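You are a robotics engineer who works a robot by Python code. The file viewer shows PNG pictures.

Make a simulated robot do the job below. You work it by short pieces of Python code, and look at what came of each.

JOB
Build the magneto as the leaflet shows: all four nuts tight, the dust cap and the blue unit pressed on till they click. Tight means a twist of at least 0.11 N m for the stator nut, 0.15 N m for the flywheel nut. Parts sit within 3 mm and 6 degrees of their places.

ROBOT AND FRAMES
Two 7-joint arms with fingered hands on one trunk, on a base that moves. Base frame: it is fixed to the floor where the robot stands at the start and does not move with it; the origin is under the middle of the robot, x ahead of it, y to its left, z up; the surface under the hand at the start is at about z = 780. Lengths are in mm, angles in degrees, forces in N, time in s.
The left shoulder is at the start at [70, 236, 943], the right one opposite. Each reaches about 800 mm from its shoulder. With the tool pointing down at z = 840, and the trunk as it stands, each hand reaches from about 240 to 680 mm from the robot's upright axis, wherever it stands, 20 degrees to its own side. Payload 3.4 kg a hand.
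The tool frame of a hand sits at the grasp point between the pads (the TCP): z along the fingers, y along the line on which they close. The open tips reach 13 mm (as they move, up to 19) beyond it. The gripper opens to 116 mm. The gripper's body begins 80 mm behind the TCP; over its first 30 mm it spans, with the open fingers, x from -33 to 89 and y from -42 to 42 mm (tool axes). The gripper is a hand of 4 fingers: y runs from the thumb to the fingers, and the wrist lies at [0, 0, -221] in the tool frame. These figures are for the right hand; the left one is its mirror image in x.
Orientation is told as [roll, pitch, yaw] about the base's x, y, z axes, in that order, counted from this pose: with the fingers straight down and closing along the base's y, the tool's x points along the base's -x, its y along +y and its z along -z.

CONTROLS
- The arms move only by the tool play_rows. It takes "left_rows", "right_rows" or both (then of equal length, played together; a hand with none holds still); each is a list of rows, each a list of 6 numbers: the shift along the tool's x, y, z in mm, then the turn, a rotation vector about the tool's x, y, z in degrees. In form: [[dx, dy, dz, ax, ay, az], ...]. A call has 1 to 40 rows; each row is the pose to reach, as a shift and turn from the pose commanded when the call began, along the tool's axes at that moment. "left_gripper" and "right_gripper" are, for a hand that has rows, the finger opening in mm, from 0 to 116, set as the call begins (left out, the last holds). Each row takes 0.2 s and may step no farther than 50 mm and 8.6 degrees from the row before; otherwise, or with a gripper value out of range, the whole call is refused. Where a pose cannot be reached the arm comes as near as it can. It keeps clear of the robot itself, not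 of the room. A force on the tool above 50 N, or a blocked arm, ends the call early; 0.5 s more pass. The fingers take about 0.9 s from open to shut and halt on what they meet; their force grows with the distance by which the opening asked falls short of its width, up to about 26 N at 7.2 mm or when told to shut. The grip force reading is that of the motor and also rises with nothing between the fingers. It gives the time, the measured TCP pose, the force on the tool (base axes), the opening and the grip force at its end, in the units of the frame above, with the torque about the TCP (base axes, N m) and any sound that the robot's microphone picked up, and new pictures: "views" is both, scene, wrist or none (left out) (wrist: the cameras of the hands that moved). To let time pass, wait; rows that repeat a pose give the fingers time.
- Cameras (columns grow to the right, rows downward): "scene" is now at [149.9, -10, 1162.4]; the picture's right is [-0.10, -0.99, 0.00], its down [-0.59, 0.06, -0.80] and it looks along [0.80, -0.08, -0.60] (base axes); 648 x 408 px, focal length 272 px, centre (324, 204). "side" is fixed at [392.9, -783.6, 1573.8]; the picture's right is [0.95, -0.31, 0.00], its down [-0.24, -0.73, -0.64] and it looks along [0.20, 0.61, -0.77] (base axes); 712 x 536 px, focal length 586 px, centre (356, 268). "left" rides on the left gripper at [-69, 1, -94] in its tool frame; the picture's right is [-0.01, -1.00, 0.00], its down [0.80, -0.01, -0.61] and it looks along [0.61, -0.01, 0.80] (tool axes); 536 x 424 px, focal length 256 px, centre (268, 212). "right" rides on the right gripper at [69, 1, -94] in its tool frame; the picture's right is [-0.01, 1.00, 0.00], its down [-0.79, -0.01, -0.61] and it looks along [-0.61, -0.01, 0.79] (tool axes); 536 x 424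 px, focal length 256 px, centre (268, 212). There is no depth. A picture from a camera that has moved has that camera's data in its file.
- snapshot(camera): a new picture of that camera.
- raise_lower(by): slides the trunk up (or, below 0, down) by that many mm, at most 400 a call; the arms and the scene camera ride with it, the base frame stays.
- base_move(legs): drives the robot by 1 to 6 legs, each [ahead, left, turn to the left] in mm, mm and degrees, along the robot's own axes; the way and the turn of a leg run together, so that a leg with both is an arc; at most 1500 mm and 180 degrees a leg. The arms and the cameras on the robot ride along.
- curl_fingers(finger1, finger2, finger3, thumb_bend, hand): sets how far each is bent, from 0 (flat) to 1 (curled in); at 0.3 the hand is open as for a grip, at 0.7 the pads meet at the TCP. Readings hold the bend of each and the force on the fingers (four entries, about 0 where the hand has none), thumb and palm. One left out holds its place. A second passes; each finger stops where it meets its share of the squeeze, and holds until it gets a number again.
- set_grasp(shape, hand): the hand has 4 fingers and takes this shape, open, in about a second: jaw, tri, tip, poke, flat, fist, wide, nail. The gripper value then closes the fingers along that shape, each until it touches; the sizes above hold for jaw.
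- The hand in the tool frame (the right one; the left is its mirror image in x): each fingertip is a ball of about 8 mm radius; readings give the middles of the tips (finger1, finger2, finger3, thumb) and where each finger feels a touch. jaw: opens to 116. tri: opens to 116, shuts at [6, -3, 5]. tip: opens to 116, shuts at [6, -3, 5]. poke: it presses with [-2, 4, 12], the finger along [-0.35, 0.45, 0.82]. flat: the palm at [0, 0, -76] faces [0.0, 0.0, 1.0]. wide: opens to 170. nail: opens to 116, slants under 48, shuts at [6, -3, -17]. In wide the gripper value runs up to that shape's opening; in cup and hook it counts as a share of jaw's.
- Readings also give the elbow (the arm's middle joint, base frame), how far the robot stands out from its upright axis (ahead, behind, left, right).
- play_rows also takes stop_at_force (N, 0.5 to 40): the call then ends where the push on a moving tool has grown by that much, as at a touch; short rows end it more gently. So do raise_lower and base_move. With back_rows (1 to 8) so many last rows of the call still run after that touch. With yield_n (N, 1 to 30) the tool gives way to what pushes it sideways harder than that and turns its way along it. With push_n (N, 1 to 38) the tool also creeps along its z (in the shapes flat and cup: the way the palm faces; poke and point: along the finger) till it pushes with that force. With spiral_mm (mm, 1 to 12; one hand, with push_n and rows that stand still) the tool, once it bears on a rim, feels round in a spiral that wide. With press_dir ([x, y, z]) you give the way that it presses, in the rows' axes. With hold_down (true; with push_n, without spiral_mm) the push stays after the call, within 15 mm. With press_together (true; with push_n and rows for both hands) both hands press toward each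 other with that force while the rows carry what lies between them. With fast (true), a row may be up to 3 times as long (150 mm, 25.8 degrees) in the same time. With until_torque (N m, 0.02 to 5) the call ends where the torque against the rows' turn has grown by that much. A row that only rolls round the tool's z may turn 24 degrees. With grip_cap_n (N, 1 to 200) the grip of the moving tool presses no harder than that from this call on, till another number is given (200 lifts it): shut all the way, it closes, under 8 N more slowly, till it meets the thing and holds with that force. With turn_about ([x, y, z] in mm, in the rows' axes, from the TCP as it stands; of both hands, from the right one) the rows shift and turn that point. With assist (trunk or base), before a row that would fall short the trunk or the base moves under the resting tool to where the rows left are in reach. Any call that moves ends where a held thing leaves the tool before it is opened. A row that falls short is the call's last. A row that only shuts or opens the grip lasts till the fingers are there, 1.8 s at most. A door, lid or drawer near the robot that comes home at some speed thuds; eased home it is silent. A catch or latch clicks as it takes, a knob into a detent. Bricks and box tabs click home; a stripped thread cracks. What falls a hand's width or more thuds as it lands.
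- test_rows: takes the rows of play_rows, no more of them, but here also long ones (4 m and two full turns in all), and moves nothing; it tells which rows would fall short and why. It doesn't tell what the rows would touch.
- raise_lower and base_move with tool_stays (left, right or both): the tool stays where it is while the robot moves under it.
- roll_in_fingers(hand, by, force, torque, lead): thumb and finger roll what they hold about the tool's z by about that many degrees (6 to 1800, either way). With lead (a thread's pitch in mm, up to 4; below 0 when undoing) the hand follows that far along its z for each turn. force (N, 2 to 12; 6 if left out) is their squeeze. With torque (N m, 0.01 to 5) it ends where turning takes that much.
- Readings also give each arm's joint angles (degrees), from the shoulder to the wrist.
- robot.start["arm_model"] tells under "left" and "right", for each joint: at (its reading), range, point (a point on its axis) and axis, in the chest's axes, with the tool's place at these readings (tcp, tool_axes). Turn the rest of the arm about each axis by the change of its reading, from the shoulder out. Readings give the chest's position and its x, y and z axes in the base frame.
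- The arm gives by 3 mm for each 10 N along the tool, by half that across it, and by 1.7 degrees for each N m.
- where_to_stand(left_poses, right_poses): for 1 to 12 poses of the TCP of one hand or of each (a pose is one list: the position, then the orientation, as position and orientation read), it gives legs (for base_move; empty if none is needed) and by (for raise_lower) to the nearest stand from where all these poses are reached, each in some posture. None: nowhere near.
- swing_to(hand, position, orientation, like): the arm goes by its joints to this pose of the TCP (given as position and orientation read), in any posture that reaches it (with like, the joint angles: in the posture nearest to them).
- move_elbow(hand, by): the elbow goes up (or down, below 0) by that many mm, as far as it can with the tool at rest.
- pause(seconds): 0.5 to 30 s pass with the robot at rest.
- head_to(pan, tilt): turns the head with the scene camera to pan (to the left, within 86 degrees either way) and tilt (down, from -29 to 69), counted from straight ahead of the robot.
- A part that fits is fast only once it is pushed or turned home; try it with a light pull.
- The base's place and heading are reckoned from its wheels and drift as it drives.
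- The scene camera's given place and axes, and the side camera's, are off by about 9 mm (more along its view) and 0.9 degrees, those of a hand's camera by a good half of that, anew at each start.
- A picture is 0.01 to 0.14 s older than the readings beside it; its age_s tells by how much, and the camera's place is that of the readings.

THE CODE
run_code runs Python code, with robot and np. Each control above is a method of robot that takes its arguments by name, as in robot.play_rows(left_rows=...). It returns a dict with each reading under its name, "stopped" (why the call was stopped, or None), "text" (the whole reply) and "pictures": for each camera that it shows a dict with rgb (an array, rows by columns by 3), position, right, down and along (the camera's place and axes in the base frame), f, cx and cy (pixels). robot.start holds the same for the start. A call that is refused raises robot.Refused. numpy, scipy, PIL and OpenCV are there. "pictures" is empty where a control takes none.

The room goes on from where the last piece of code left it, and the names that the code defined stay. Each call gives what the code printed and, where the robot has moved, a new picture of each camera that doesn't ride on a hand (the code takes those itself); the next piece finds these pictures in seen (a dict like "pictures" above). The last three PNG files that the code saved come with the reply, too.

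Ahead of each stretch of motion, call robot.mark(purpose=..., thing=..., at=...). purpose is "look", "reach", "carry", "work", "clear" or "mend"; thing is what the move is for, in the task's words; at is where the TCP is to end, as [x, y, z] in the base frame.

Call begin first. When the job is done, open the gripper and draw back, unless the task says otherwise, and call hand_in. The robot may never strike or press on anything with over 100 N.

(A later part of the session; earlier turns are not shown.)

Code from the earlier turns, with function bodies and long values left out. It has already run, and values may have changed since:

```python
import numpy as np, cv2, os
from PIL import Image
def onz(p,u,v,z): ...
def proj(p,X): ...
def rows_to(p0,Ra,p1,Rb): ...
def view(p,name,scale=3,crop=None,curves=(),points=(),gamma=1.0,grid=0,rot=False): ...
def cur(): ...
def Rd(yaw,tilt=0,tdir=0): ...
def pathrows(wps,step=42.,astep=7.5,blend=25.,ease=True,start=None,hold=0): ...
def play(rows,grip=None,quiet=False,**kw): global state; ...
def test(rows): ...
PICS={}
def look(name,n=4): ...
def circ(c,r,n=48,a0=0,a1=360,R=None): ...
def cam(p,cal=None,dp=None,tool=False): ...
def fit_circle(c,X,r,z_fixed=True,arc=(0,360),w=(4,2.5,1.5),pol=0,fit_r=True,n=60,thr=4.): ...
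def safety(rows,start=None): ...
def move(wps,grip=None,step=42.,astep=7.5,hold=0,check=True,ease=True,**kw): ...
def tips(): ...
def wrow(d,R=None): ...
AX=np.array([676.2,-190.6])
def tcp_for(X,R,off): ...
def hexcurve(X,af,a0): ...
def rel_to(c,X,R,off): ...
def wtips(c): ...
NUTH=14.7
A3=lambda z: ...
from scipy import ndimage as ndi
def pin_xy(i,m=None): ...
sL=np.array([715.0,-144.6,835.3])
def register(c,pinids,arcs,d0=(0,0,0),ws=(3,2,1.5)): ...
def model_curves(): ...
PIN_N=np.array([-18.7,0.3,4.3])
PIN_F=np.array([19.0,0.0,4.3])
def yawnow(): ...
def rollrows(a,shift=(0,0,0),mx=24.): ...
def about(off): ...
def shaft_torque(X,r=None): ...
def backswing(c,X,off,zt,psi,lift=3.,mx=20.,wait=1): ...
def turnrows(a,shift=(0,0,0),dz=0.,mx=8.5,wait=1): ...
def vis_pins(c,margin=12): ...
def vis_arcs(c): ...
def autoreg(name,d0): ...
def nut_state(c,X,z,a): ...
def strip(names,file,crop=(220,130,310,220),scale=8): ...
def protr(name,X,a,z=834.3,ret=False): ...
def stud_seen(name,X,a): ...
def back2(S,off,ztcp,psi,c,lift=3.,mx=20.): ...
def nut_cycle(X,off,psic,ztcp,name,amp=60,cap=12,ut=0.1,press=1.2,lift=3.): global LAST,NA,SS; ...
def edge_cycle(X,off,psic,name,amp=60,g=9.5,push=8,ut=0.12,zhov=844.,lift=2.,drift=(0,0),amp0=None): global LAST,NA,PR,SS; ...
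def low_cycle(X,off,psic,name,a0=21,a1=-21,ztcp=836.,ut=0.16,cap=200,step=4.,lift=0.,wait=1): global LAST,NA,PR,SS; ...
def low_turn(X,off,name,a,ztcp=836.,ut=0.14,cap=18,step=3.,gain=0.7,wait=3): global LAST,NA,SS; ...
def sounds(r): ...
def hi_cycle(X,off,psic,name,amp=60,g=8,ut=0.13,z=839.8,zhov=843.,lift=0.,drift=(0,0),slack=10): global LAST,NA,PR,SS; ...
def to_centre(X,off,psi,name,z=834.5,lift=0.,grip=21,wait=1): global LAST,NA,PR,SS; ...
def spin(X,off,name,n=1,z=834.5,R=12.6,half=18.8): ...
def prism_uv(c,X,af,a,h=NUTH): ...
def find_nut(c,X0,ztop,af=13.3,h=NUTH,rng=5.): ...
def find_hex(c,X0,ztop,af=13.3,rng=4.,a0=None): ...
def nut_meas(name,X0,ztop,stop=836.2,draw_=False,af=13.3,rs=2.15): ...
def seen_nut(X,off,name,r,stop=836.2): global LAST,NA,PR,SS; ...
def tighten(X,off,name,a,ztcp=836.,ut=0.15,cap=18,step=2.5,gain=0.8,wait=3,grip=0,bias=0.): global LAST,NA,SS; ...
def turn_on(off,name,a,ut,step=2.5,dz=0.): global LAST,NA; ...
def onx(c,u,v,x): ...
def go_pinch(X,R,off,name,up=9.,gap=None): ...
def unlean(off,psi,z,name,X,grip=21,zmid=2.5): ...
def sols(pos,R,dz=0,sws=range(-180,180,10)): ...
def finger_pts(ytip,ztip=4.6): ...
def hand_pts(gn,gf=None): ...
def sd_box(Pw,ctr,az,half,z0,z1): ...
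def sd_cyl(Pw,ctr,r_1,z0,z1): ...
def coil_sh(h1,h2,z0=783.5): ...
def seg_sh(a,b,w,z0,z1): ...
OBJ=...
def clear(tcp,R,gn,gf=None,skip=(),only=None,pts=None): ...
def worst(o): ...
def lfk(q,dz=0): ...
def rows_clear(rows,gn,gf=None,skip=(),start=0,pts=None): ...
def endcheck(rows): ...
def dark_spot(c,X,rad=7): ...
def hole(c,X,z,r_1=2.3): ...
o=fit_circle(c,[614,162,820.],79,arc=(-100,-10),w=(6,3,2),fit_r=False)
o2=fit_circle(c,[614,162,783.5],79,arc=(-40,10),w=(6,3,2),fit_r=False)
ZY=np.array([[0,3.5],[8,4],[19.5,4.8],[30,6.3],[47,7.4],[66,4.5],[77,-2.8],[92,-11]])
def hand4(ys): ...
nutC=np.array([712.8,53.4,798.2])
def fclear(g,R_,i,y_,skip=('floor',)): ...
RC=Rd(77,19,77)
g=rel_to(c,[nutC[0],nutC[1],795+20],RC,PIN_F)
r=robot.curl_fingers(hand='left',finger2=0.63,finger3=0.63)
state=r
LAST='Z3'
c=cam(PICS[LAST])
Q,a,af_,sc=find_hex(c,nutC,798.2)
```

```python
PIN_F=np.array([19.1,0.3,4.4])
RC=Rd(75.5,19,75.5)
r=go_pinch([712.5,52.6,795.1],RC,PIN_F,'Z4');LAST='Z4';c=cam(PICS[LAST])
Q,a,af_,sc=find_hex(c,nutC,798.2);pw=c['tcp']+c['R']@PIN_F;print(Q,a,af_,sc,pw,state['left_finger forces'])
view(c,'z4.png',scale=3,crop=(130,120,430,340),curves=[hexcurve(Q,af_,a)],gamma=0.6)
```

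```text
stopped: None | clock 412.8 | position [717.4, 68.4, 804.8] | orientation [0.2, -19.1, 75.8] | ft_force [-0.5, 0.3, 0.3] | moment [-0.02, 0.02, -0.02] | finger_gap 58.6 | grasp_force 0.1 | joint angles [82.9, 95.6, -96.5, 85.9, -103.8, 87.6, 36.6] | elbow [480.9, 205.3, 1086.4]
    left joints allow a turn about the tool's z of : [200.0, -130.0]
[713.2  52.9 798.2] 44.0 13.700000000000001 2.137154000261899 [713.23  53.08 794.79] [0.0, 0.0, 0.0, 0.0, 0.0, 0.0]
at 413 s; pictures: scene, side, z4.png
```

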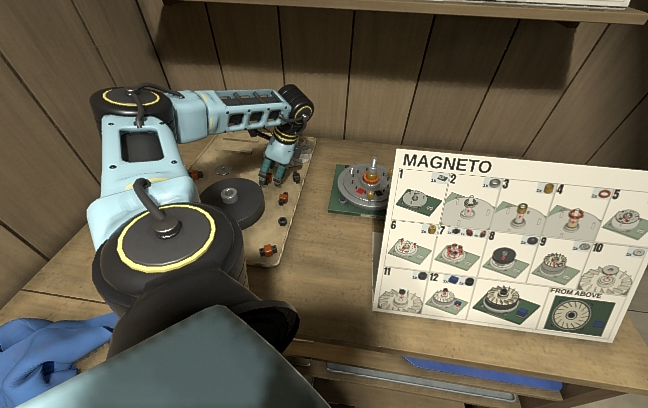

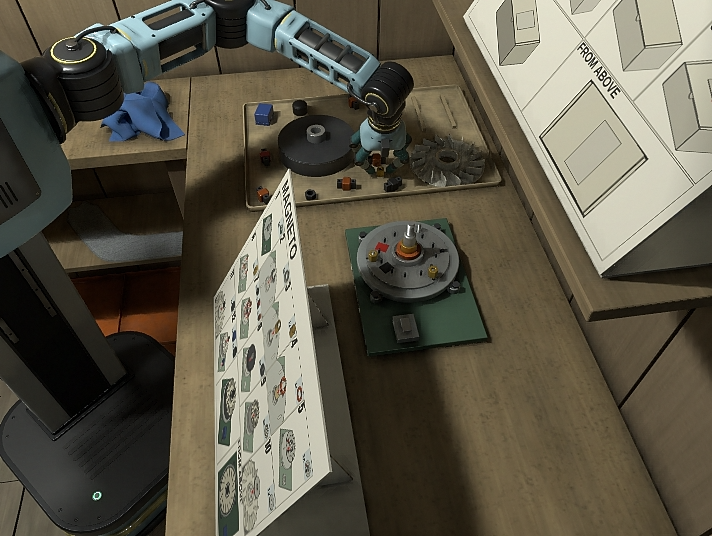

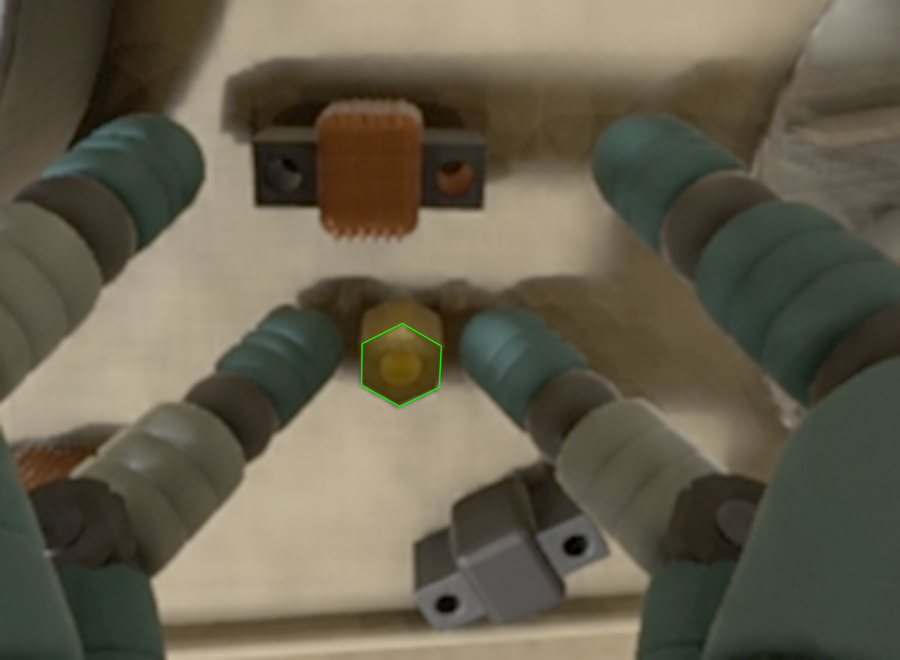

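```python
r=robot.curl_fingers(hand='left',finger2=0.72,finger3=0.72);state=r
print(tips(),state['left_bend'],state['left_finger forces'],state.get('left_touch'))
look('Z5');LAST='Z5';c=cam(PICS[LAST]);Q,a,af_,sc=find_hex(c,nutC,798.2,rng=3);pw=c['tcp']+c['R']@PIN_F;print(Q,a,af_,sc,pw)
nb=c['R'].T@(Q-[0,0,NUTH]-c['tcp']);print(nb)
view(c,'z5.png',scale=5,crop=(200,180,330,290),curves=[hexcurve(Q,13.3,a),hexcurve(Q-[0,0,NUTH],13.3,a)],gamma=0.6)
```

```text
[[-19.   36.9   5.3]
 [ 18.7  12.4   5.2]
 [ 18.4 -13.3   5.1]
 [-18.5 -36.9   5.2]] [0.5, 0.66, 0.66, 0.5] [0.1, 3.1, 3.1, 0.1, 0.1, 0.0] [None, [19.2, 6.9, 5.2], [18.0, -7.0, 5.3], None]
[713.4  52.9 798.2] 41.0 13.950000000000001 2.195560410617931 [713.34  53.1  794.79]
[22.95  0.17 15.02]
at 414 s; pictures: scene, side, z5.png
```

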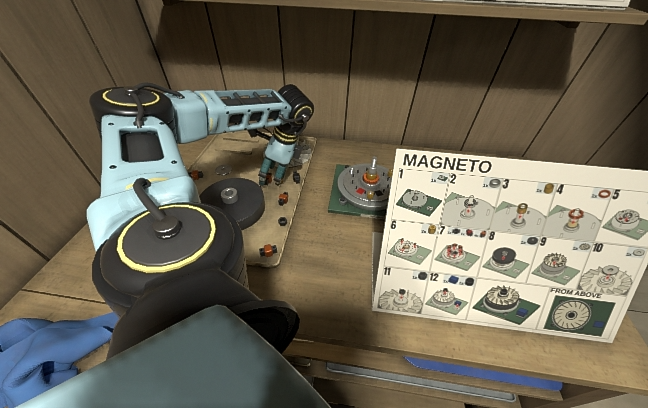

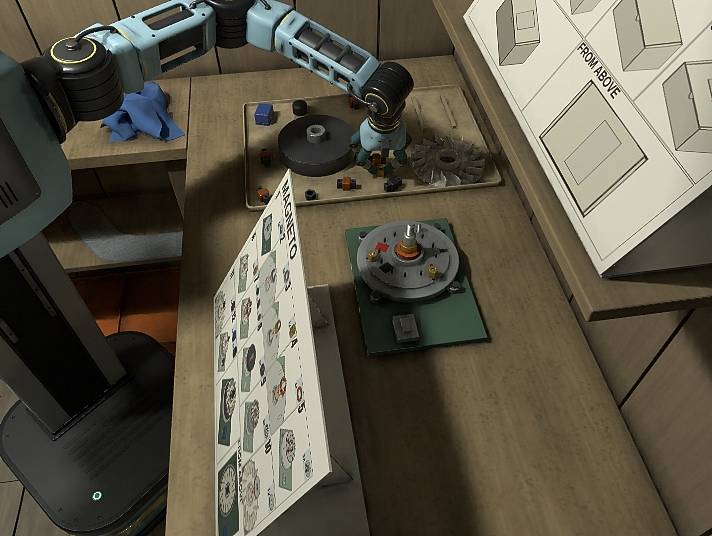

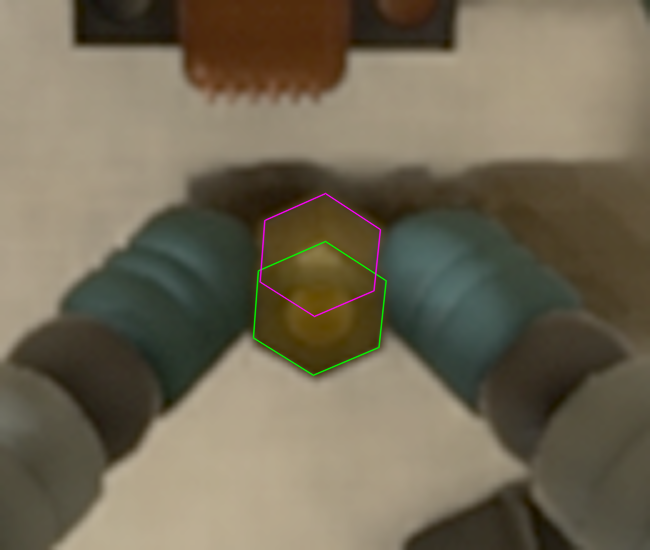

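```python
HP=hand4([37,13,13,37])
for psi in (40,50,60,70):
    R_=Rd(psi,19,psi);print(psi,clear(tcp_for([sL[0],sL[1],819.5],R_,nb),R_,0,pts=HP,only=('shaft','pins','nF','nR')))
RL=Rd(55,19,55);hov=tcp_for(sL+[0,0,11],RL,nb);print(hov)
p0,Ra=cur()
wps=[(p0+[0,0,30],Ra,14),(p0+[2,-25,72],Rd(72,19,72),32),(hov+[4,30,14],RL,40),(hov,RL,14)]
rows=pathrows(wps);print(len(rows),safety(rows),test(rows),rows_clear(rows,0,pts=HP,start=2,skip=('nL',)))
robot.mark(purpose='carry',thing='third brass stator nut',at=[float(v) for v in hov-[0,0,27]])
if 'short' not in test(rows) and min(safety(rows))>5:
    r=play(rows+[rows[-1]])
    print(tips(),state['left_finger forces'])
    look('Z6');LAST='Z6';c=cam(PICS[LAST])
    nbw=c['tcp']+c['R']@nb;print(nbw,sL)
    view(c,'z6.png',scale=4,crop=(100,120,440,340),curves=[hexcurve(nbw,13.3,yawnow()+90),circ(sL,2.2),circ(sL-[0,0,22.8],2.7),hexcurve(nbw+[0,0,NUTH],13.3,yawnow()+90)]+model_curves(),gamma=0.7)
```

```text
40 {'shaft': (3.9, 1), 'pins': (2.7, 2), 'nF': (74.3, 1), 'nR': (59.4, 2)}
50 {'shaft': (3.9, 1), 'pins': (4.7, 1), 'nF': (67.5, 1), 'nR': (65.6, 2)}
60 {'shaft': (3.9, 1), 'pins': (2.8, 1), 'nF': (61.5, 1), 'nR': (72.5, 2)}
70 {'shaft': (3.9, 1), 'pins': (0.9, 1), 'nF': (56.5, 1), 'nR': (79.8, 2)}
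[ 724.78 -130.93  867.97]
11 (54, 124) every row is in reach (23.4, 'pins', 1, 10)
stopped: None | clock 416.4 | position [726.4, -130.0, 868.0] | orientation [0.0, -19.2, 55.2] | ft_force [-0.5, 0.2, 0.5] | moment [0.03, 0.01, 0.0] | finger_gap 58.6 | grasp_force 3.9 | joint angles [89.2, 66.5, -91.7, 71.6, -106.5, 96.6, 28.1] | elbow [520.6, 71.8, 1089.4]
    left_touch : [None, [19.1, 6.7, 5.2], [18.2, -7.3, 4.8], None]
    left joints allow a turn about the tool's z of : [200.0, -140.0]
[[-19.   36.9   5.3]
 [ 18.7  12.4   5.2]
 [ 18.4 -13.3   5.1]
 [-18.5 -36.9   5.2]] [0.1, 3.1, 3.0, 0.0, 0.0, 0.1]
[ 716.59 -144.63  845.88] [ 715.  -144.6  835.3]
at 416 s; pictures: scene, side, z6.png
```

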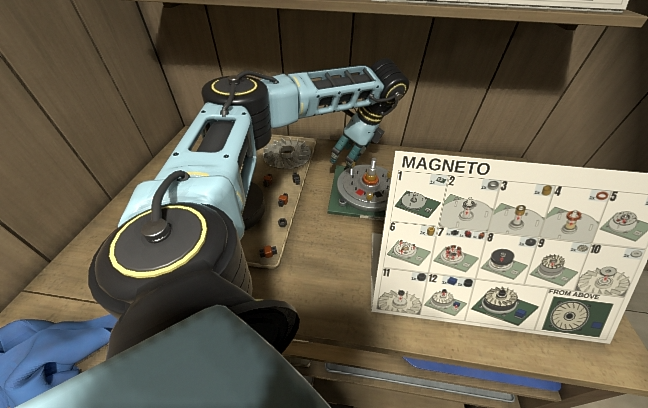

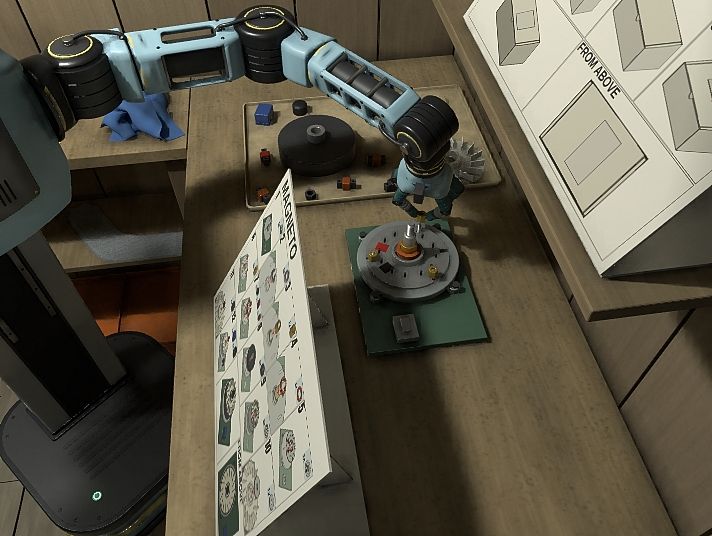

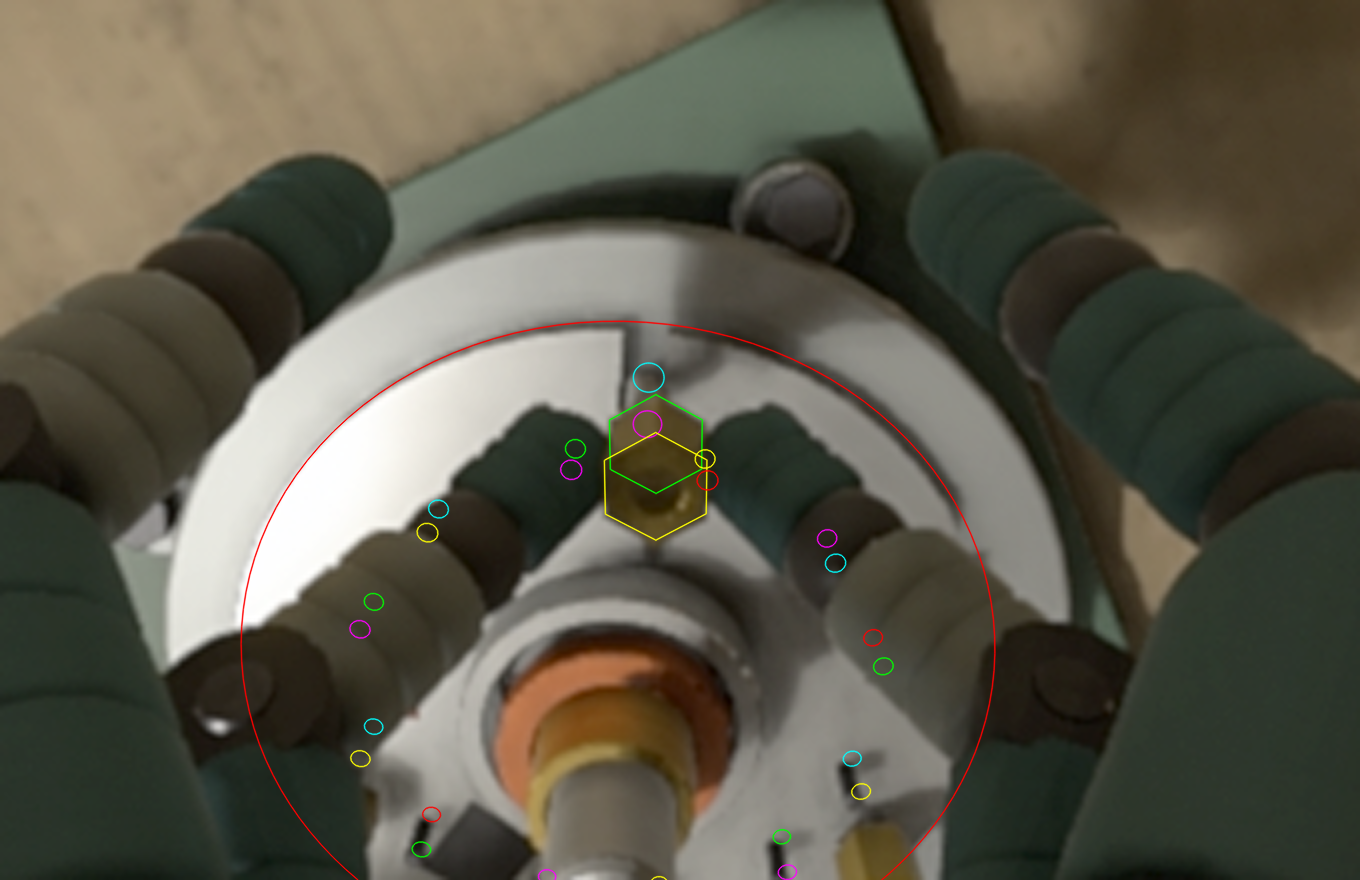

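```python
for k,arc in (('ST14',(230,330)),('Y5',(200,380)),('V8',(120,220)),('Q8',(0,360))):
    try:
        o=fit_circle(cam(PICS[k]),A3(812.3),88.,arc=arc,w=(6,3,2));print(k,o[0].round(2),round(o[1],2),len(o[2]),round(o[3],2))
    except Exception as e: print(k,e)
c=cam(PICS['Z6'])
for X_,r_0,arc,fr in ((A3(812.3),88.,(-35,130),True),(A3(816.2),71.2,(0,120),False),(A3(836),20.,(-60,170),True),(A3(850),13.2,(-60,170),True)):
    o=fit_circle(c,X_,r_0,arc=arc,w=(4,2.5,1.5),fit_r=fr);print(o[0].round(2),round(o[1],2),len(o[2]),round(o[3],2))
im=view(c,None,scale=12,crop=(240,195,290,265),gamma=0.9,grid=10)
im2=view(c,None,scale=12,crop=(240,195,290,265),curves=[hexcurve(nbw,13.3,yawnow()+90),circ(sL,2.2),circ(sL-[0,0,22.8],2.7)],gamma=0.9)
Image.fromarray(np.hstack([im,im2])).save('z6.png')
```

```text
ST14 [ 676.39 -189.44  812.3 ] 88.64 60 0.22
Y5 [ 674.92 -192.3   812.3 ] 86.71 44 0.26
V8 [ 678.14 -190.97  812.3 ] 88.54 37 0.28
Q8 [ 674.87 -191.45  812.3 ] 87.01 45 0.33
[ 675.64 -191.79  812.3 ] 86.75 47 0.28
[ 674.41 -191.2   816.2 ] 71.2 58 0.18
[ 675.43 -191.16  836.  ] 20.56 40 0.28
[ 676.96 -191.01  850.  ] 12.31 35 0.28
at 416 s; pictures: z6.png
```

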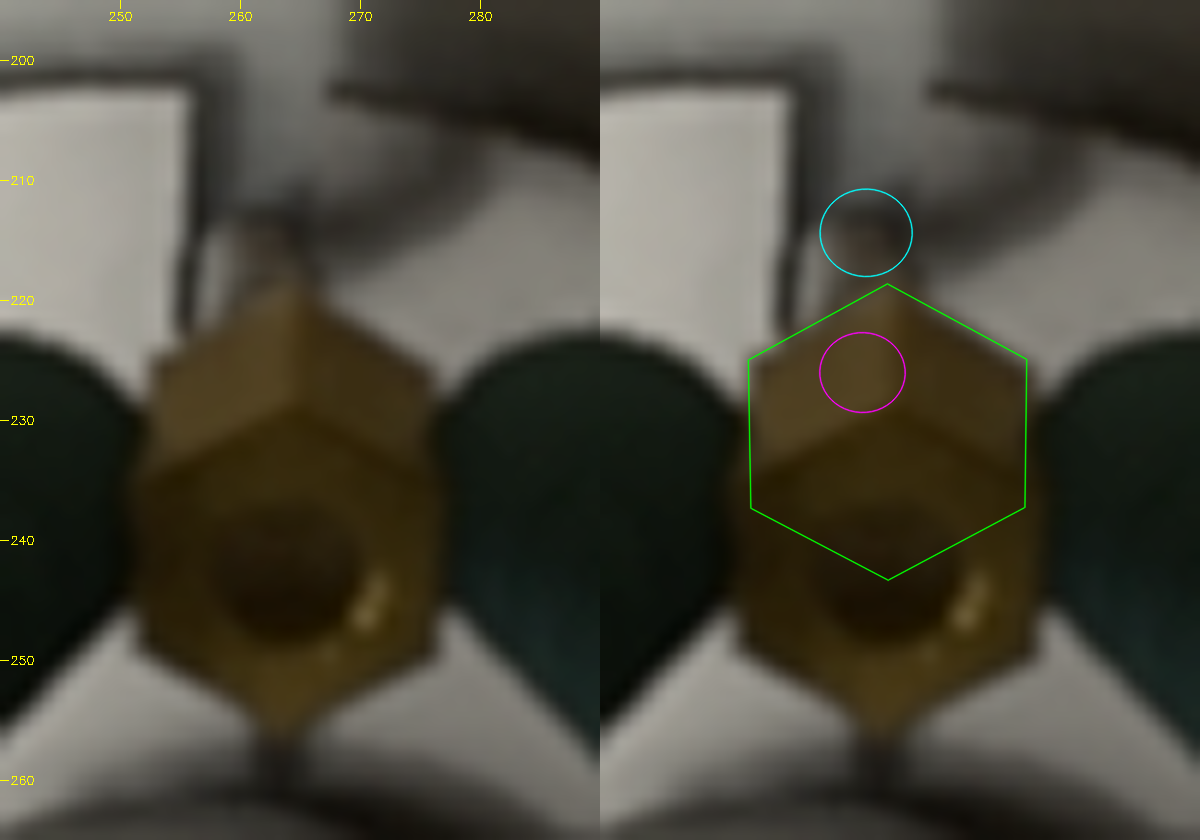

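```python
dx=np.array([-2.35,-1.05,0])
rows=[wrow(dx*0.7+[0,0,-2.5]),wrow(dx+[0,0,-5]),wrow(dx+[0,0,-7])]+[wrow(dx+[0,0,-7-2.0*k]) for k in range(1,9)]+[wrow(dx+[0,0,-23-1.2*k]) for k in range(1,7)]
r=play(rows,stop_at_force=2.5)
print(tips(),state['left_finger forces'])
look('Z7');LAST='Z7';c=cam(PICS[LAST])
nbw=c['tcp']+c['R']@nb;print(nbw,sL)
view(c,'z7.png',scale=7,crop=(200,170,330,290),curves=[hexcurve(nbw,13.3,yawnow()+90),circ(sL,2.2),hexcurve(nbw+[0,0,NUTH],13.3,yawnow()+90)],gamma=0.7)
```

```text
stopped: stopped in row 13 (left hand): the force on the tool changed by as much as was asked; the commanded pose now lies on the row's line, as far along as the tool got | clock 419.5 | position [723.3, -131.8, 844.7] | orientation [0.0, -19.1, 55.2] | ft_force [0.8, 0.9, -0.7] | moment [-0.03, -0.04, 0.02] | finger_gap 58.6 | grasp_force 2.7 | joint angles [86.4, 66.5, -92.2, 72.1, -106.5, 93.7, 29.7] | elbow [525.0, 70.6, 1081.4]
    left_touch : [None, [19.3, 6.0, 5.4], [18.2, -8.0, 5.4], None]
    left joints allow a turn about the tool's z of : [200.0, -140.0]
    stopped in row 13 (left hand) : the force on the tool changed by as much as was asked; the commanded pose now lies on the row's line, as far along as the tool got
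[[-19.   36.9   5.3]
 [ 18.7  12.4   5.2]
 [ 18.6 -14.6   5. ]
 [-18.5 -36.9   5.2]] [0.1, 3.2, 3.8, 0.1, 0.0, 0.0]
[ 713.08 -145.33  822.07] [ 715.  -144.6  835.3]
at 420 s; pictures: scene, side, z7.png
```

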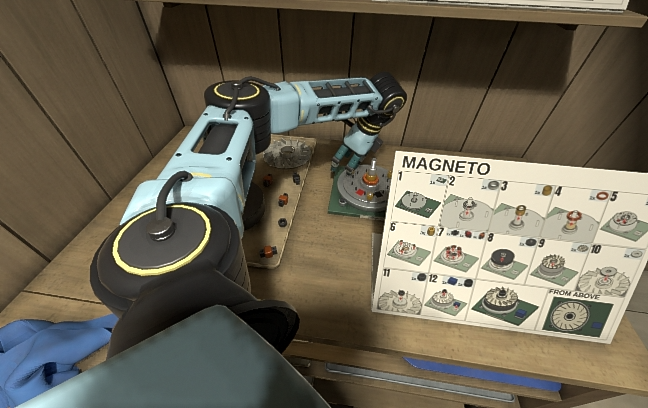

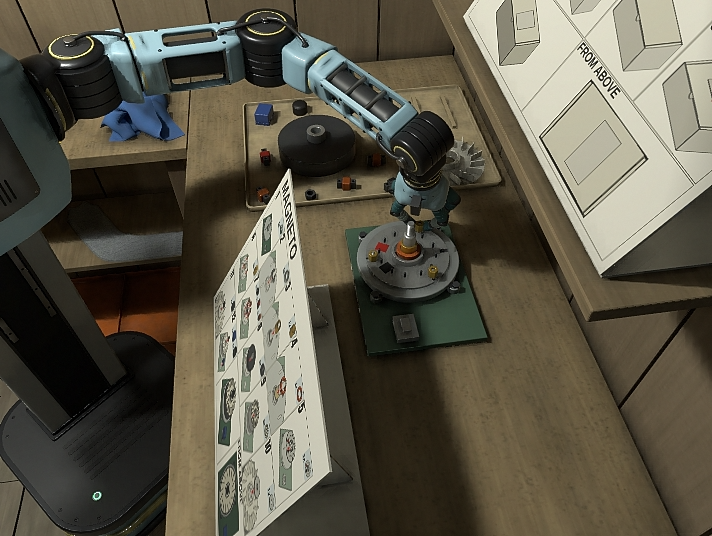

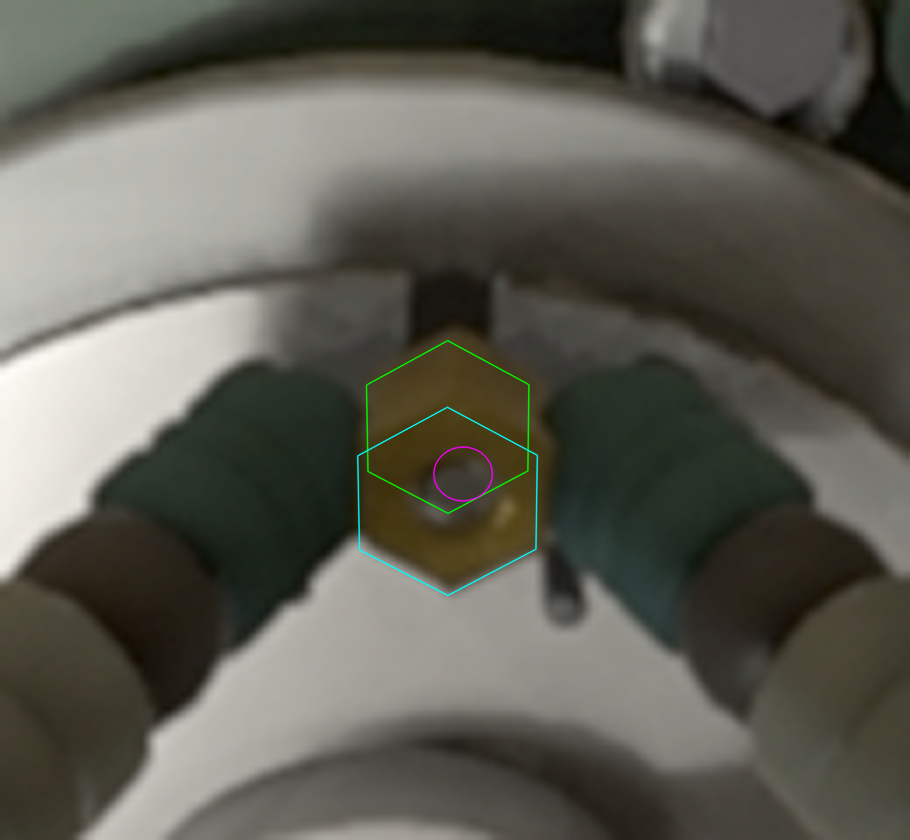

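```python
SS=np.array([713.8,-145.0,836.2]);XL=SS.copy();PR=-0.6;NA=25.
robot.mark(purpose='work',thing='third brass stator nut (screw down)',at=[726.,-130.,836.])
r=unlean(PIN_F,55.,838.5,'Z8',XL)
print(state['left_shape'],tips())
Image.fromarray(view(cam(PICS['Z8']),None,scale=7,crop=(200,200,330,320),curves=[hexcurve(SS-[0,0,PR],13.5,NA),circ(SS,2.2)],gamma=0.7)).save('z8.png')
```

```text
Traceback (most recent call last):
  File "code148", line 3, in <module>
    r=unlean(PIN_F,55.,838.5,'Z8',XL)
  File "code130", line 10, in unlean
    r=play(rows+[rows[-1]],grip=grip,quiet=True)
  File "code13", line 27, in play
    r=robot.play_rows(left_rows=rows,**kw);state=r
Refused: row 2 steps farther than a row can; nothing moved
at 420 s; pictures: scene, side
```

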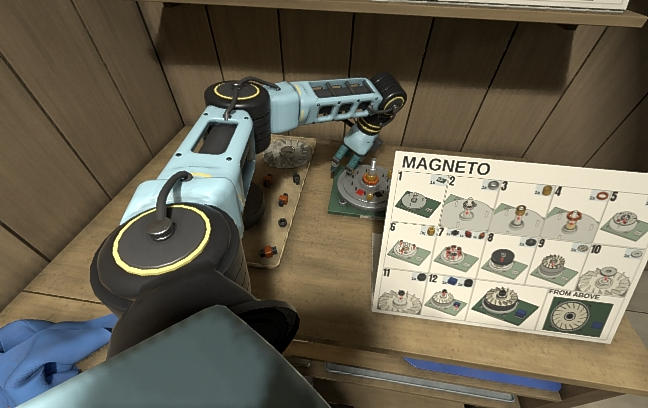

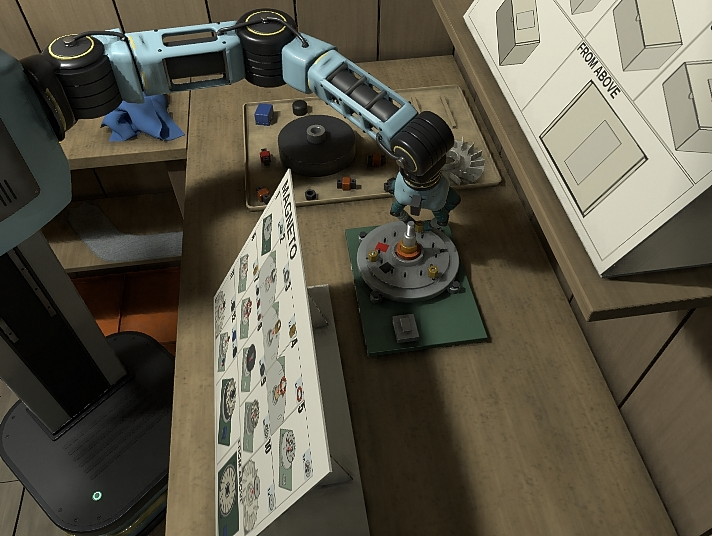

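```python
def unlean(off,psi,z,name,X,grip=21):
    c=cam(PICS[LAST]);p0,Ra=cur();pw=c['tcp']+c['R']@off;o_=p0-c['tcp']
    y0=yawnow();tl=np.degrees(np.arccos(-Ra[2,2]));td=np.degrees(np.arctan2(Ra[1,2],Ra[0,2]));dy=(psi-y0+180)%360-180
    n=int(np.ceil(np.hypot(dy,tl)/7.));rows=[[0.]*6];X1=np.r_[SS[:2],z-off[2]]
    for k in range(1,n+1):
        s_=k/n;R_=Rd(y0+dy*s_,tl*(1-s_),td+dy*s_);Xk=pw+(X1-pw)*min(1,2*s_)
        rows.append([float(v) for v in rows_to(p0,Ra,tcp_for(Xk,R_,off)+o_,R_)])
    r=play(rows+[rows[-1]],grip=grip,quiet=True)
    return seen_nut(X,off,name,r,stop=X[2])
r=unlean(PIN_F,55.,838.5,'Z8',XL)
print(state['left_shape'],tips())
Image.fromarray(view(cam(PICS['Z8']),None,scale=7,crop=(200,200,330,320),curves=[hexcurve(SS-[0,0,PR],13.5,NA),circ(SS,2.2)],gamma=0.7)).save('z8.png')
```

```text
Z8 t 421.3 yaw 54.8 z 840.9 pinch-stud [1.3 0.6] protr -0.30 flats 23.0 (was 25.0) af 14.2 sc 2.9 F [-0.2, 0.1, -0.9] [0.1, 0.1, 0.0, 0.0, 0.1, 0.1] None
tip [[-19.3  19.5   5.6]
 [ 18.6  18.7   5.6]
 [ 19.2 -19.6   5.6]
 [-18.9 -18.8   5.4]]
at 421 s; pictures: scene, side, z8.png
```

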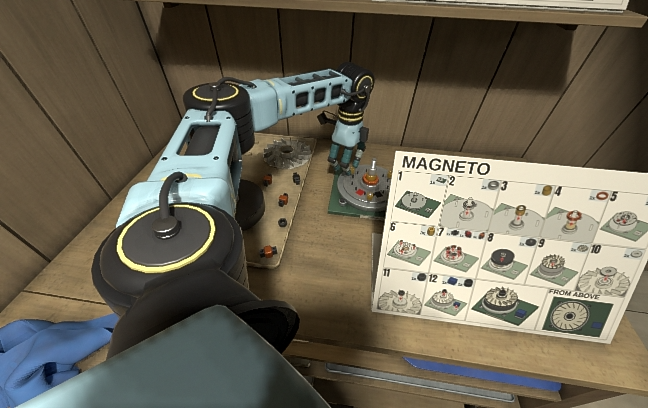

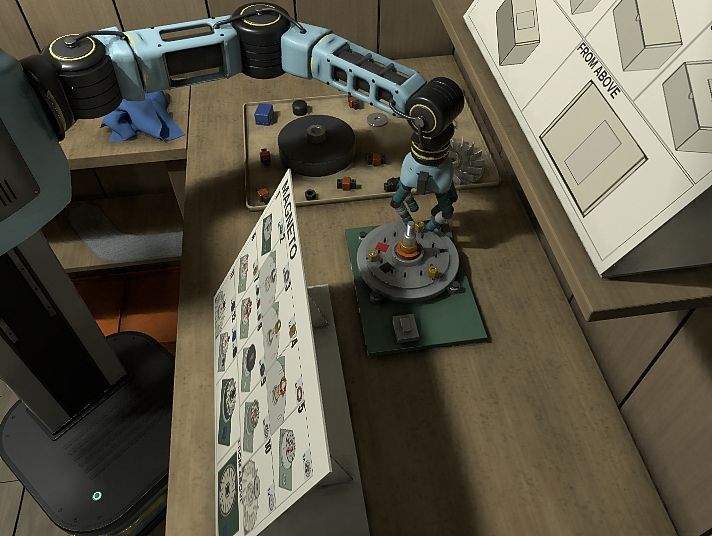

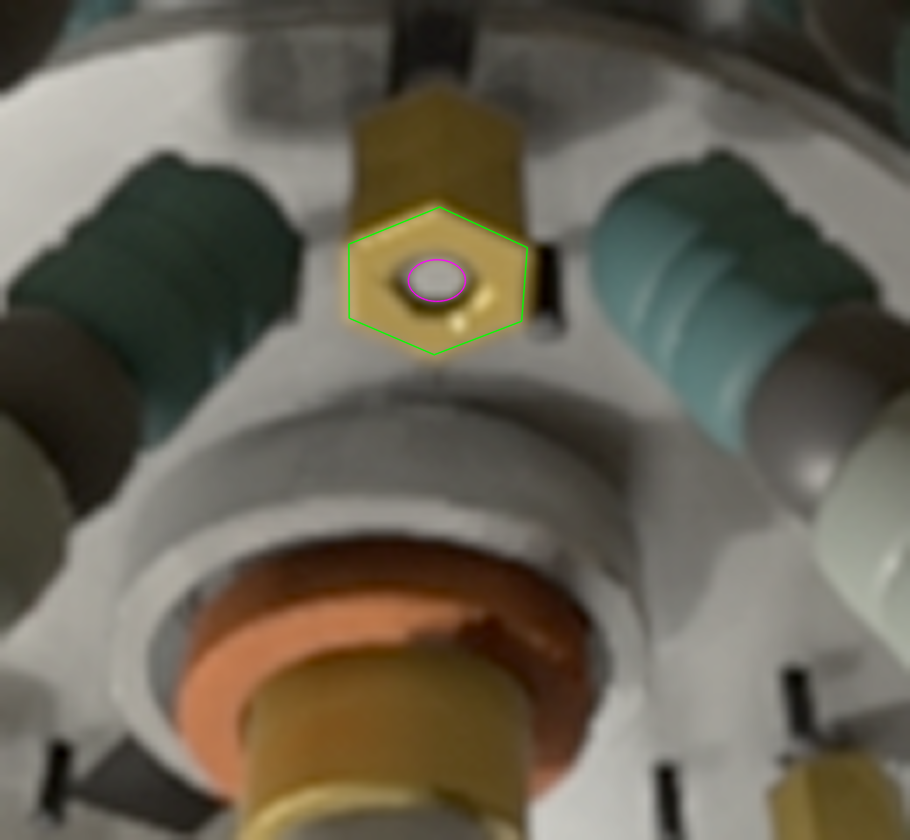

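```python
def start_nut(X,off,name,a=35,z=838.3):
    global LAST
    c=cam(PICS[LAST]);pw=c['tcp']+c['R']@off
    s_=c['R'].T@np.r_[(SS-pw)[:2]*0.8,z-c['tcp'][2]]
    r=play(turnrows(a,s_,0.8,wait=2),grip=0,grip_cap_n=10,turn_about=about(off),until_torque=0.15,quiet=True);sounds(r)
    look(name);LAST=name;c=cam(PICS[name])
    print('start t %.1f yaw %.1f z %.1f torque %.3f'%(state['clock'],yawnow(),c['tcp'][2],shaft_torque(c['tcp']+c['R']@off)),state['left_ft_force'],state['left_finger forces'],r['stopped']);return r
r=start_nut(XL,PIN_F,'Z9')
if not r['stopped']:
    r=to_centre(XL,PIN_F,50.2,'Z10',z=835.3)
    r=spin(XL,PIN_F,'Z11',n=3,z=835.3,R=12.3)
strip(['Z8','Z10','Z11'],'w.png',scale=6,crop=(225,195,305,275))
```

```text
start t 423.6 yaw 19.6 z 835.7 torque 0.107 [2.2, 0.6, 0.8] [0.0, 9.8, 17.7, 0.1, 0.1, 0.0] stopped in row 7 (left hand): the torque grew by the amount asked; the commanded pose is now the measured one
Traceback (most recent call last):
  File "code150", line 12, in <module>
    strip(['Z8','Z10','Z11'],'w.png',scale=6,crop=(225,195,305,275))
    ~~~~~^^^^^^^^^^^^^^^^^^^^^^^^^^^^^^^^^^^^^^^^^^^^^^^^^^^^^^^^^^^
  File "code104", line 2, in strip
    ims=[view(cam(PICS[n_]),None,scale=scale,crop=crop,gamma=0.7) for n_ in names]
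                  ~~~~^^^^
KeyError: 'Z10'
at 424 s; pictures: scene, side
```

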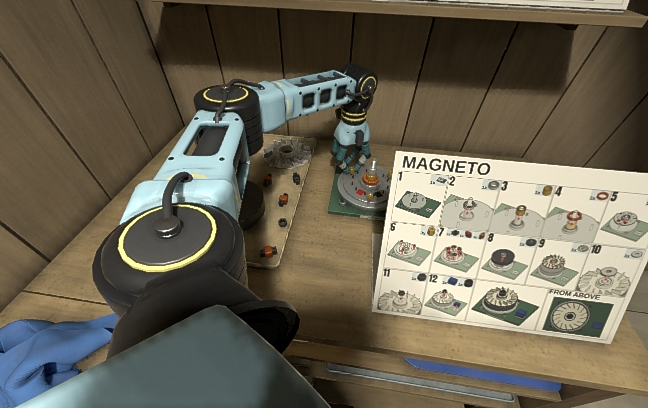

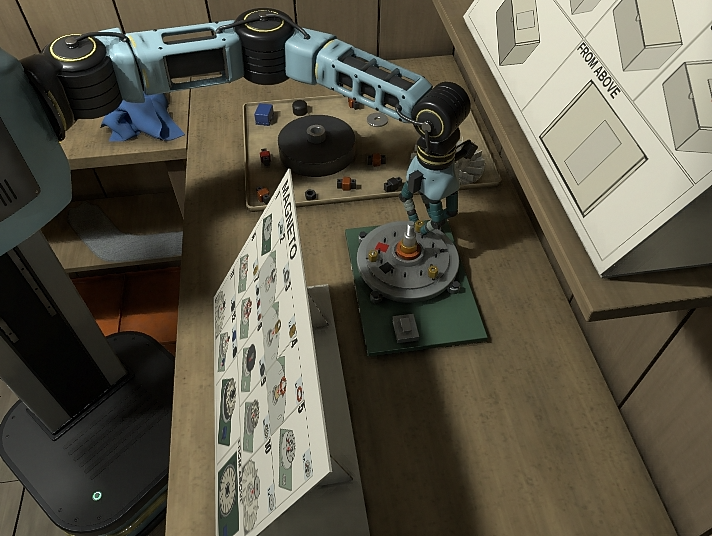

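```python
print(state.get('left_touch'))
NA=48.
r=to_centre(XL,PIN_F,50.2,'Z10',z=835.3,lift=1.)
r=spin(XL,PIN_F,'Z11',n=3,z=835.3,R=12.3)
strip(['Z8','Z10','Z11'],'w.png',scale=6,crop=(225,195,305,275))
```

```text
[None, [18.8, 7.0, 4.2], [22.3, -10.9, 5.8], None]
Z10 t 425.6 yaw 50.6 z 835.1 pinch-stud [-1.5 -1.9] protr -0.30 flats 58.0 (was 48.0) af 14.0 sc 2.9 F [0.4, -0.2, 0.3] [0.1, 0.1, 0.0, 0.1, 0.1, 0.0] None
Z11 t 432.7 yaw 50.4 z 835.9 pinch-stud [ 0.3 -1.3] protr -0.50 flats 53.0 (was 58.0) af 14.0 sc 2.9 F [-0.2, -0.1, -0.7] [0.0, 0.0, 0.0, 0.0, 0.1, 0.0] None
at 433 s; pictures: scene, side, w.png
```

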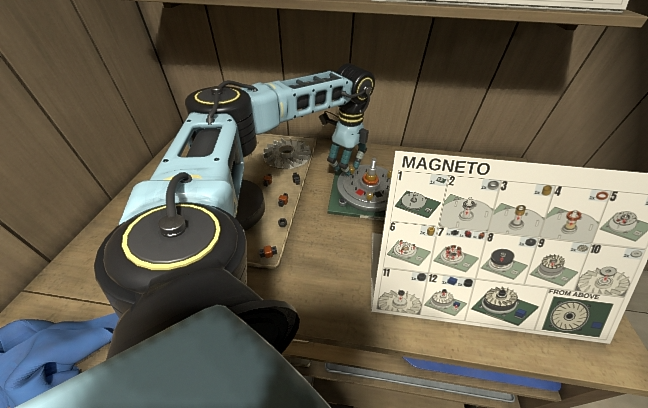

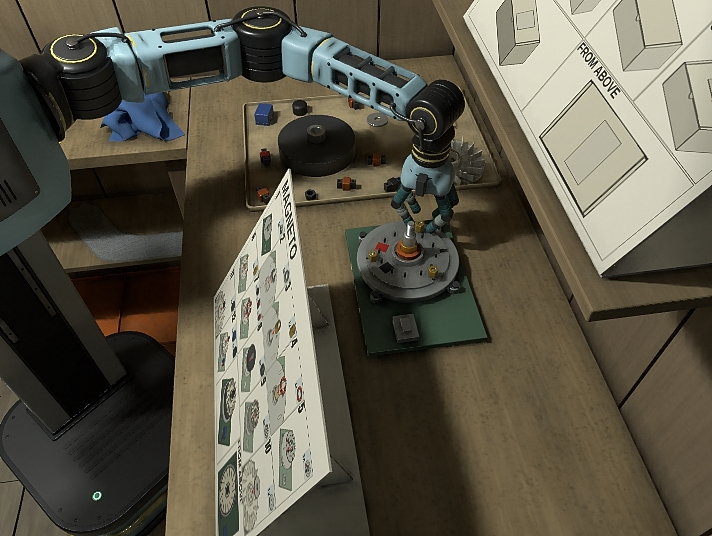

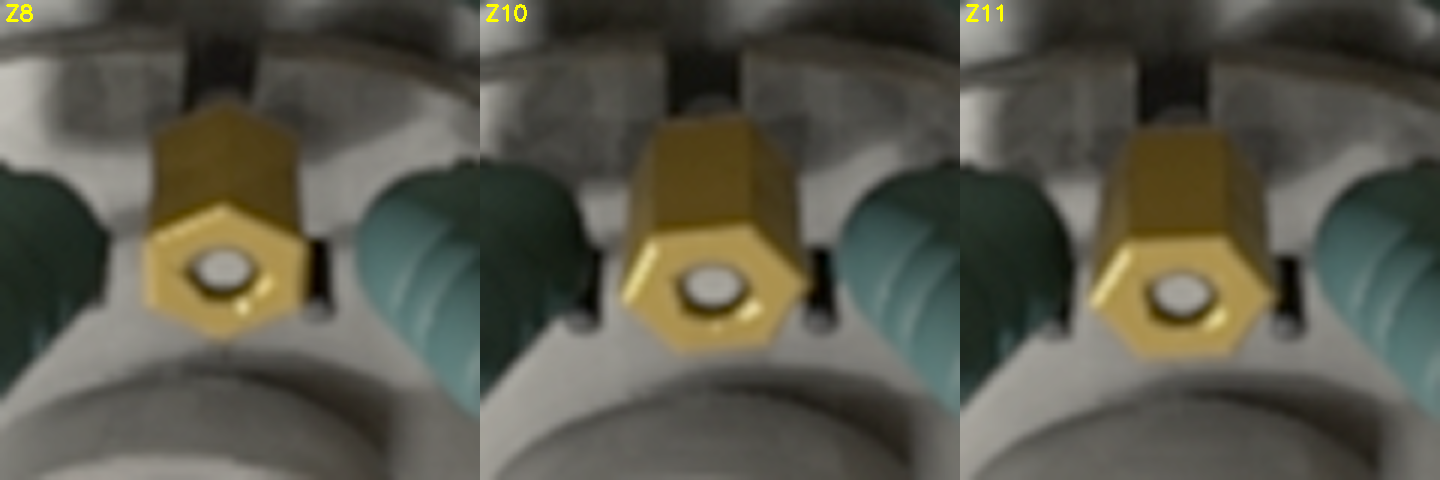

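```python
def ballrows(off,pts,z,ref=None,half=18.8):
    c=cam(PICS[LAST]);pw=c['tcp']+c['R']@off
    out=np.r_[SS[:2]-AX[:2],0];out/=np.linalg.norm(out);rt=np.cross([0,0,1.],out);ball=pw+rt*half
    W_=[np.r_[(SS+rt*a_+out*b_-ball)[:2],z-c['tcp'][2]] for a_,b_ in pts]
    return [[*map(float,c['R'].T@w_),0,0,0] for w_ in W_],rt,out
pol_=lambda R_,t:(R_*np.cos(np.radians(t)),R_*np.sin(np.radians(t)))
Rr=10.5
cyc=[pol_(Rr+1,-5),pol_(Rr,15),pol_(Rr,35),pol_(Rr,55),pol_(Rr,75),pol_(Rr,95),(-6,Rr),(-11,Rr+0.6),(-10,19.5),(6,19.5),(16.5,12),(18.8,0)]
rows,rt,out=ballrows(PIN_F,cyc,835.5)
r=play(rows[:3]+[rows[2]]*2,quiet=True);look('Z12');F_=np.array(state['left_mean force']);print(F_@rt,F_@out,state['left_finger forces'],state.get('left_touch'),tips()[1])
base=np.array(rows[2]);rows2=[list(np.array(x_)-base) for x_ in rows[3:]]
r=play(rows2[:3]+[rows2[2]]*2,quiet=True);look('Z13');F_=np.array(state['left_mean force']);print(F_@rt,F_@out,state['left_finger forces'],state.get('left_touch'),tips()[1])
base=np.array(rows2[2]);rows3=[[float(v) for v in np.array(x_)-base] for x_ in rows2[3:]]
r=play(rows3,quiet=True);r=seen_nut(XL,PIN_F,'Z14',r)
strip(['Z11','Z12','Z13','Z14'],'w.png',scale=4,crop=(210,185,320,295))
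```

```text
1.3312370167073568 0.38040505431460364 [0.2, 1.5, 0.0, 0.0, 0.0, 0.0] [None, [22.0, 13.6, 5.0], None, None] [19.2 19.3  4.3]
1.9995373121834934 3.1138963594162883 [0.1, 3.0, 0.0, 0.0, 0.0, 0.0] [None, [25.3, 16.9, 4.3], None, None] [18.4 18.7  5.6]
Z14 t 437.2 yaw 50.5 z 834.2 pinch-stud [-0.1  0.9] protr -0.20 flats 44.0 (was 53.0) af 14.0 sc 2.9 F [0.1, 0.1, 0.3] [0.0, 0.0, 0.1, 0.0, 0.0, 0.0] None
at 437 s; pictures: scene, side, w.png
```

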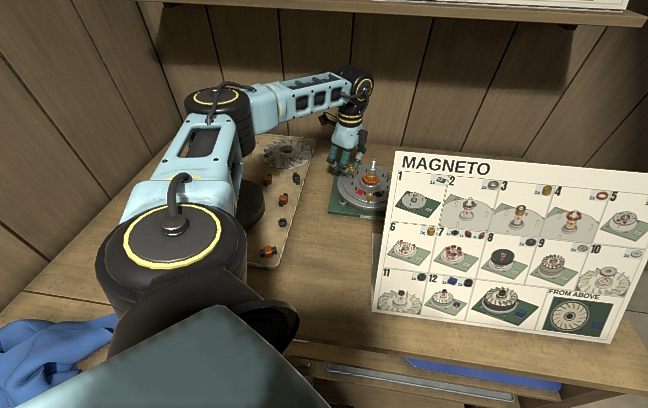

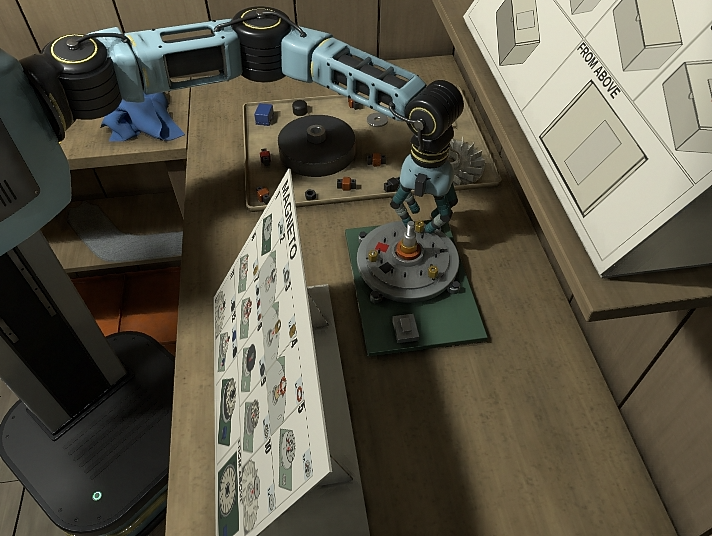

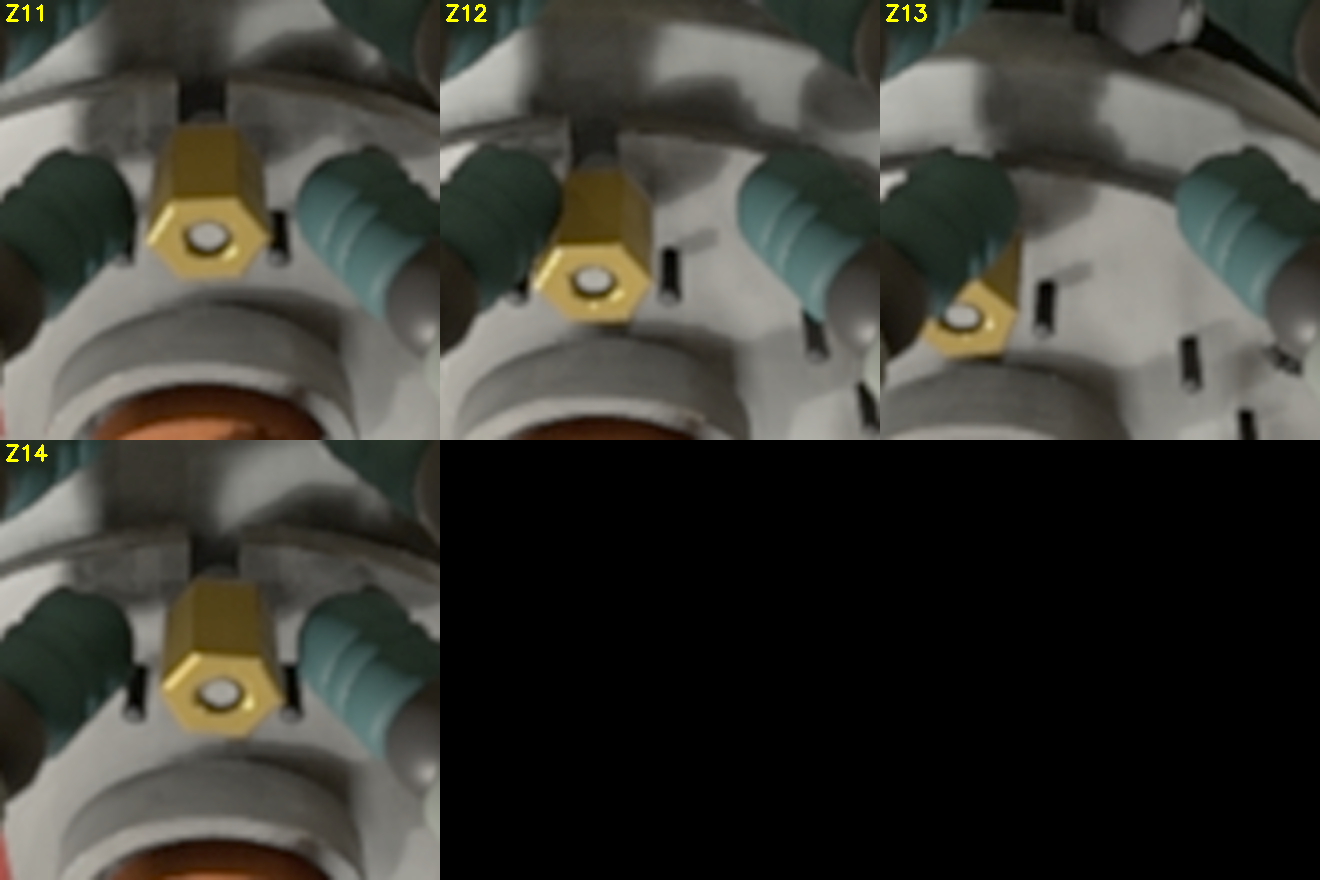

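```python
for n_ in ('Z10','Z11','Z12','Z13','Z14'):
    c=cam(PICS[n_]);Q,a,af_,sc=find_hex(c,SS,836.6,rng=3.5);b_=c['tcp']+c['R']@PICS[n_]['tips'][1];v=b_-Q
    print(n_,c['tcp'].round(1),Q.round(1),a,af_,round(sc,2),'ball rt %.1f out %.1f z %.1f R %.1f th %.0f'%(v@rt,v@out,v[2],np.hypot(v@rt,v@out),np.degrees(np.arctan2(v@out,v@rt))))
print(np.round(rows,1))
```

```text
Z10 [ 724.2 -132.5  835.1] [ 713.4 -145.2  836.6] 58.0 13.950000000000001 2.92 ball rt 18.1 out -2.3 z -7.0 R 18.3 th -7
Z11 [ 726.  -131.1  835.9] [ 713.3 -144.4  836.6] 53.0 13.950000000000001 2.9 ball rt 16.8 out -0.2 z -5.3 R 16.8 th -1
Z12 [ 736.5 -130.2  835.2] [ 713.3 -144.6  836.6] 53.0 13.950000000000001 2.86 ball rt 10.5 out 6.8 z -5.7 R 12.5 th 33
Z13 [ 748.3 -132.1  835.4] [ 712.7 -147.1  836.6] 3.0 12.700000000000001 2.01 ball rt 0.6 out 15.9 z -6.8 R 15.9 th 88
Z14 [ 725.2 -130.   834.2] [ 713.  -145.3  836.6] 44.0 13.950000000000001 2.94 ball rt 19.0 out 1.4 z -8.1 R 19.1 th 4
[[  0.1  -6.3   0.4   0.    0.    0. ]
 [ -3.6  -7.5   0.4   0.    0.    0. ]
 [ -6.9  -9.    0.4   0.    0.    0. ]
 [ -9.6 -11.6   0.4   0.    0.    0. ]
 [-11.1 -14.9   0.4   0.    0.    0. ]
 [-11.5 -18.5   0.5   0.    0.    0. ]
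 [-11.6 -23.6   0.5   0.    0.    0. ]
 [-12.3 -28.6   0.5   0.    0.    0. ]
 [-20.7 -27.5   0.5   0.    0.    0. ]
 [-20.5 -11.5   0.4   0.    0.    0. ]
 [-12.8  -1.1   0.4   0.    0.    0. ]
 [ -0.8   1.1   0.4   0.    0.    0. ]]
at 437 s; pictures: none, as the robot has not moved
```

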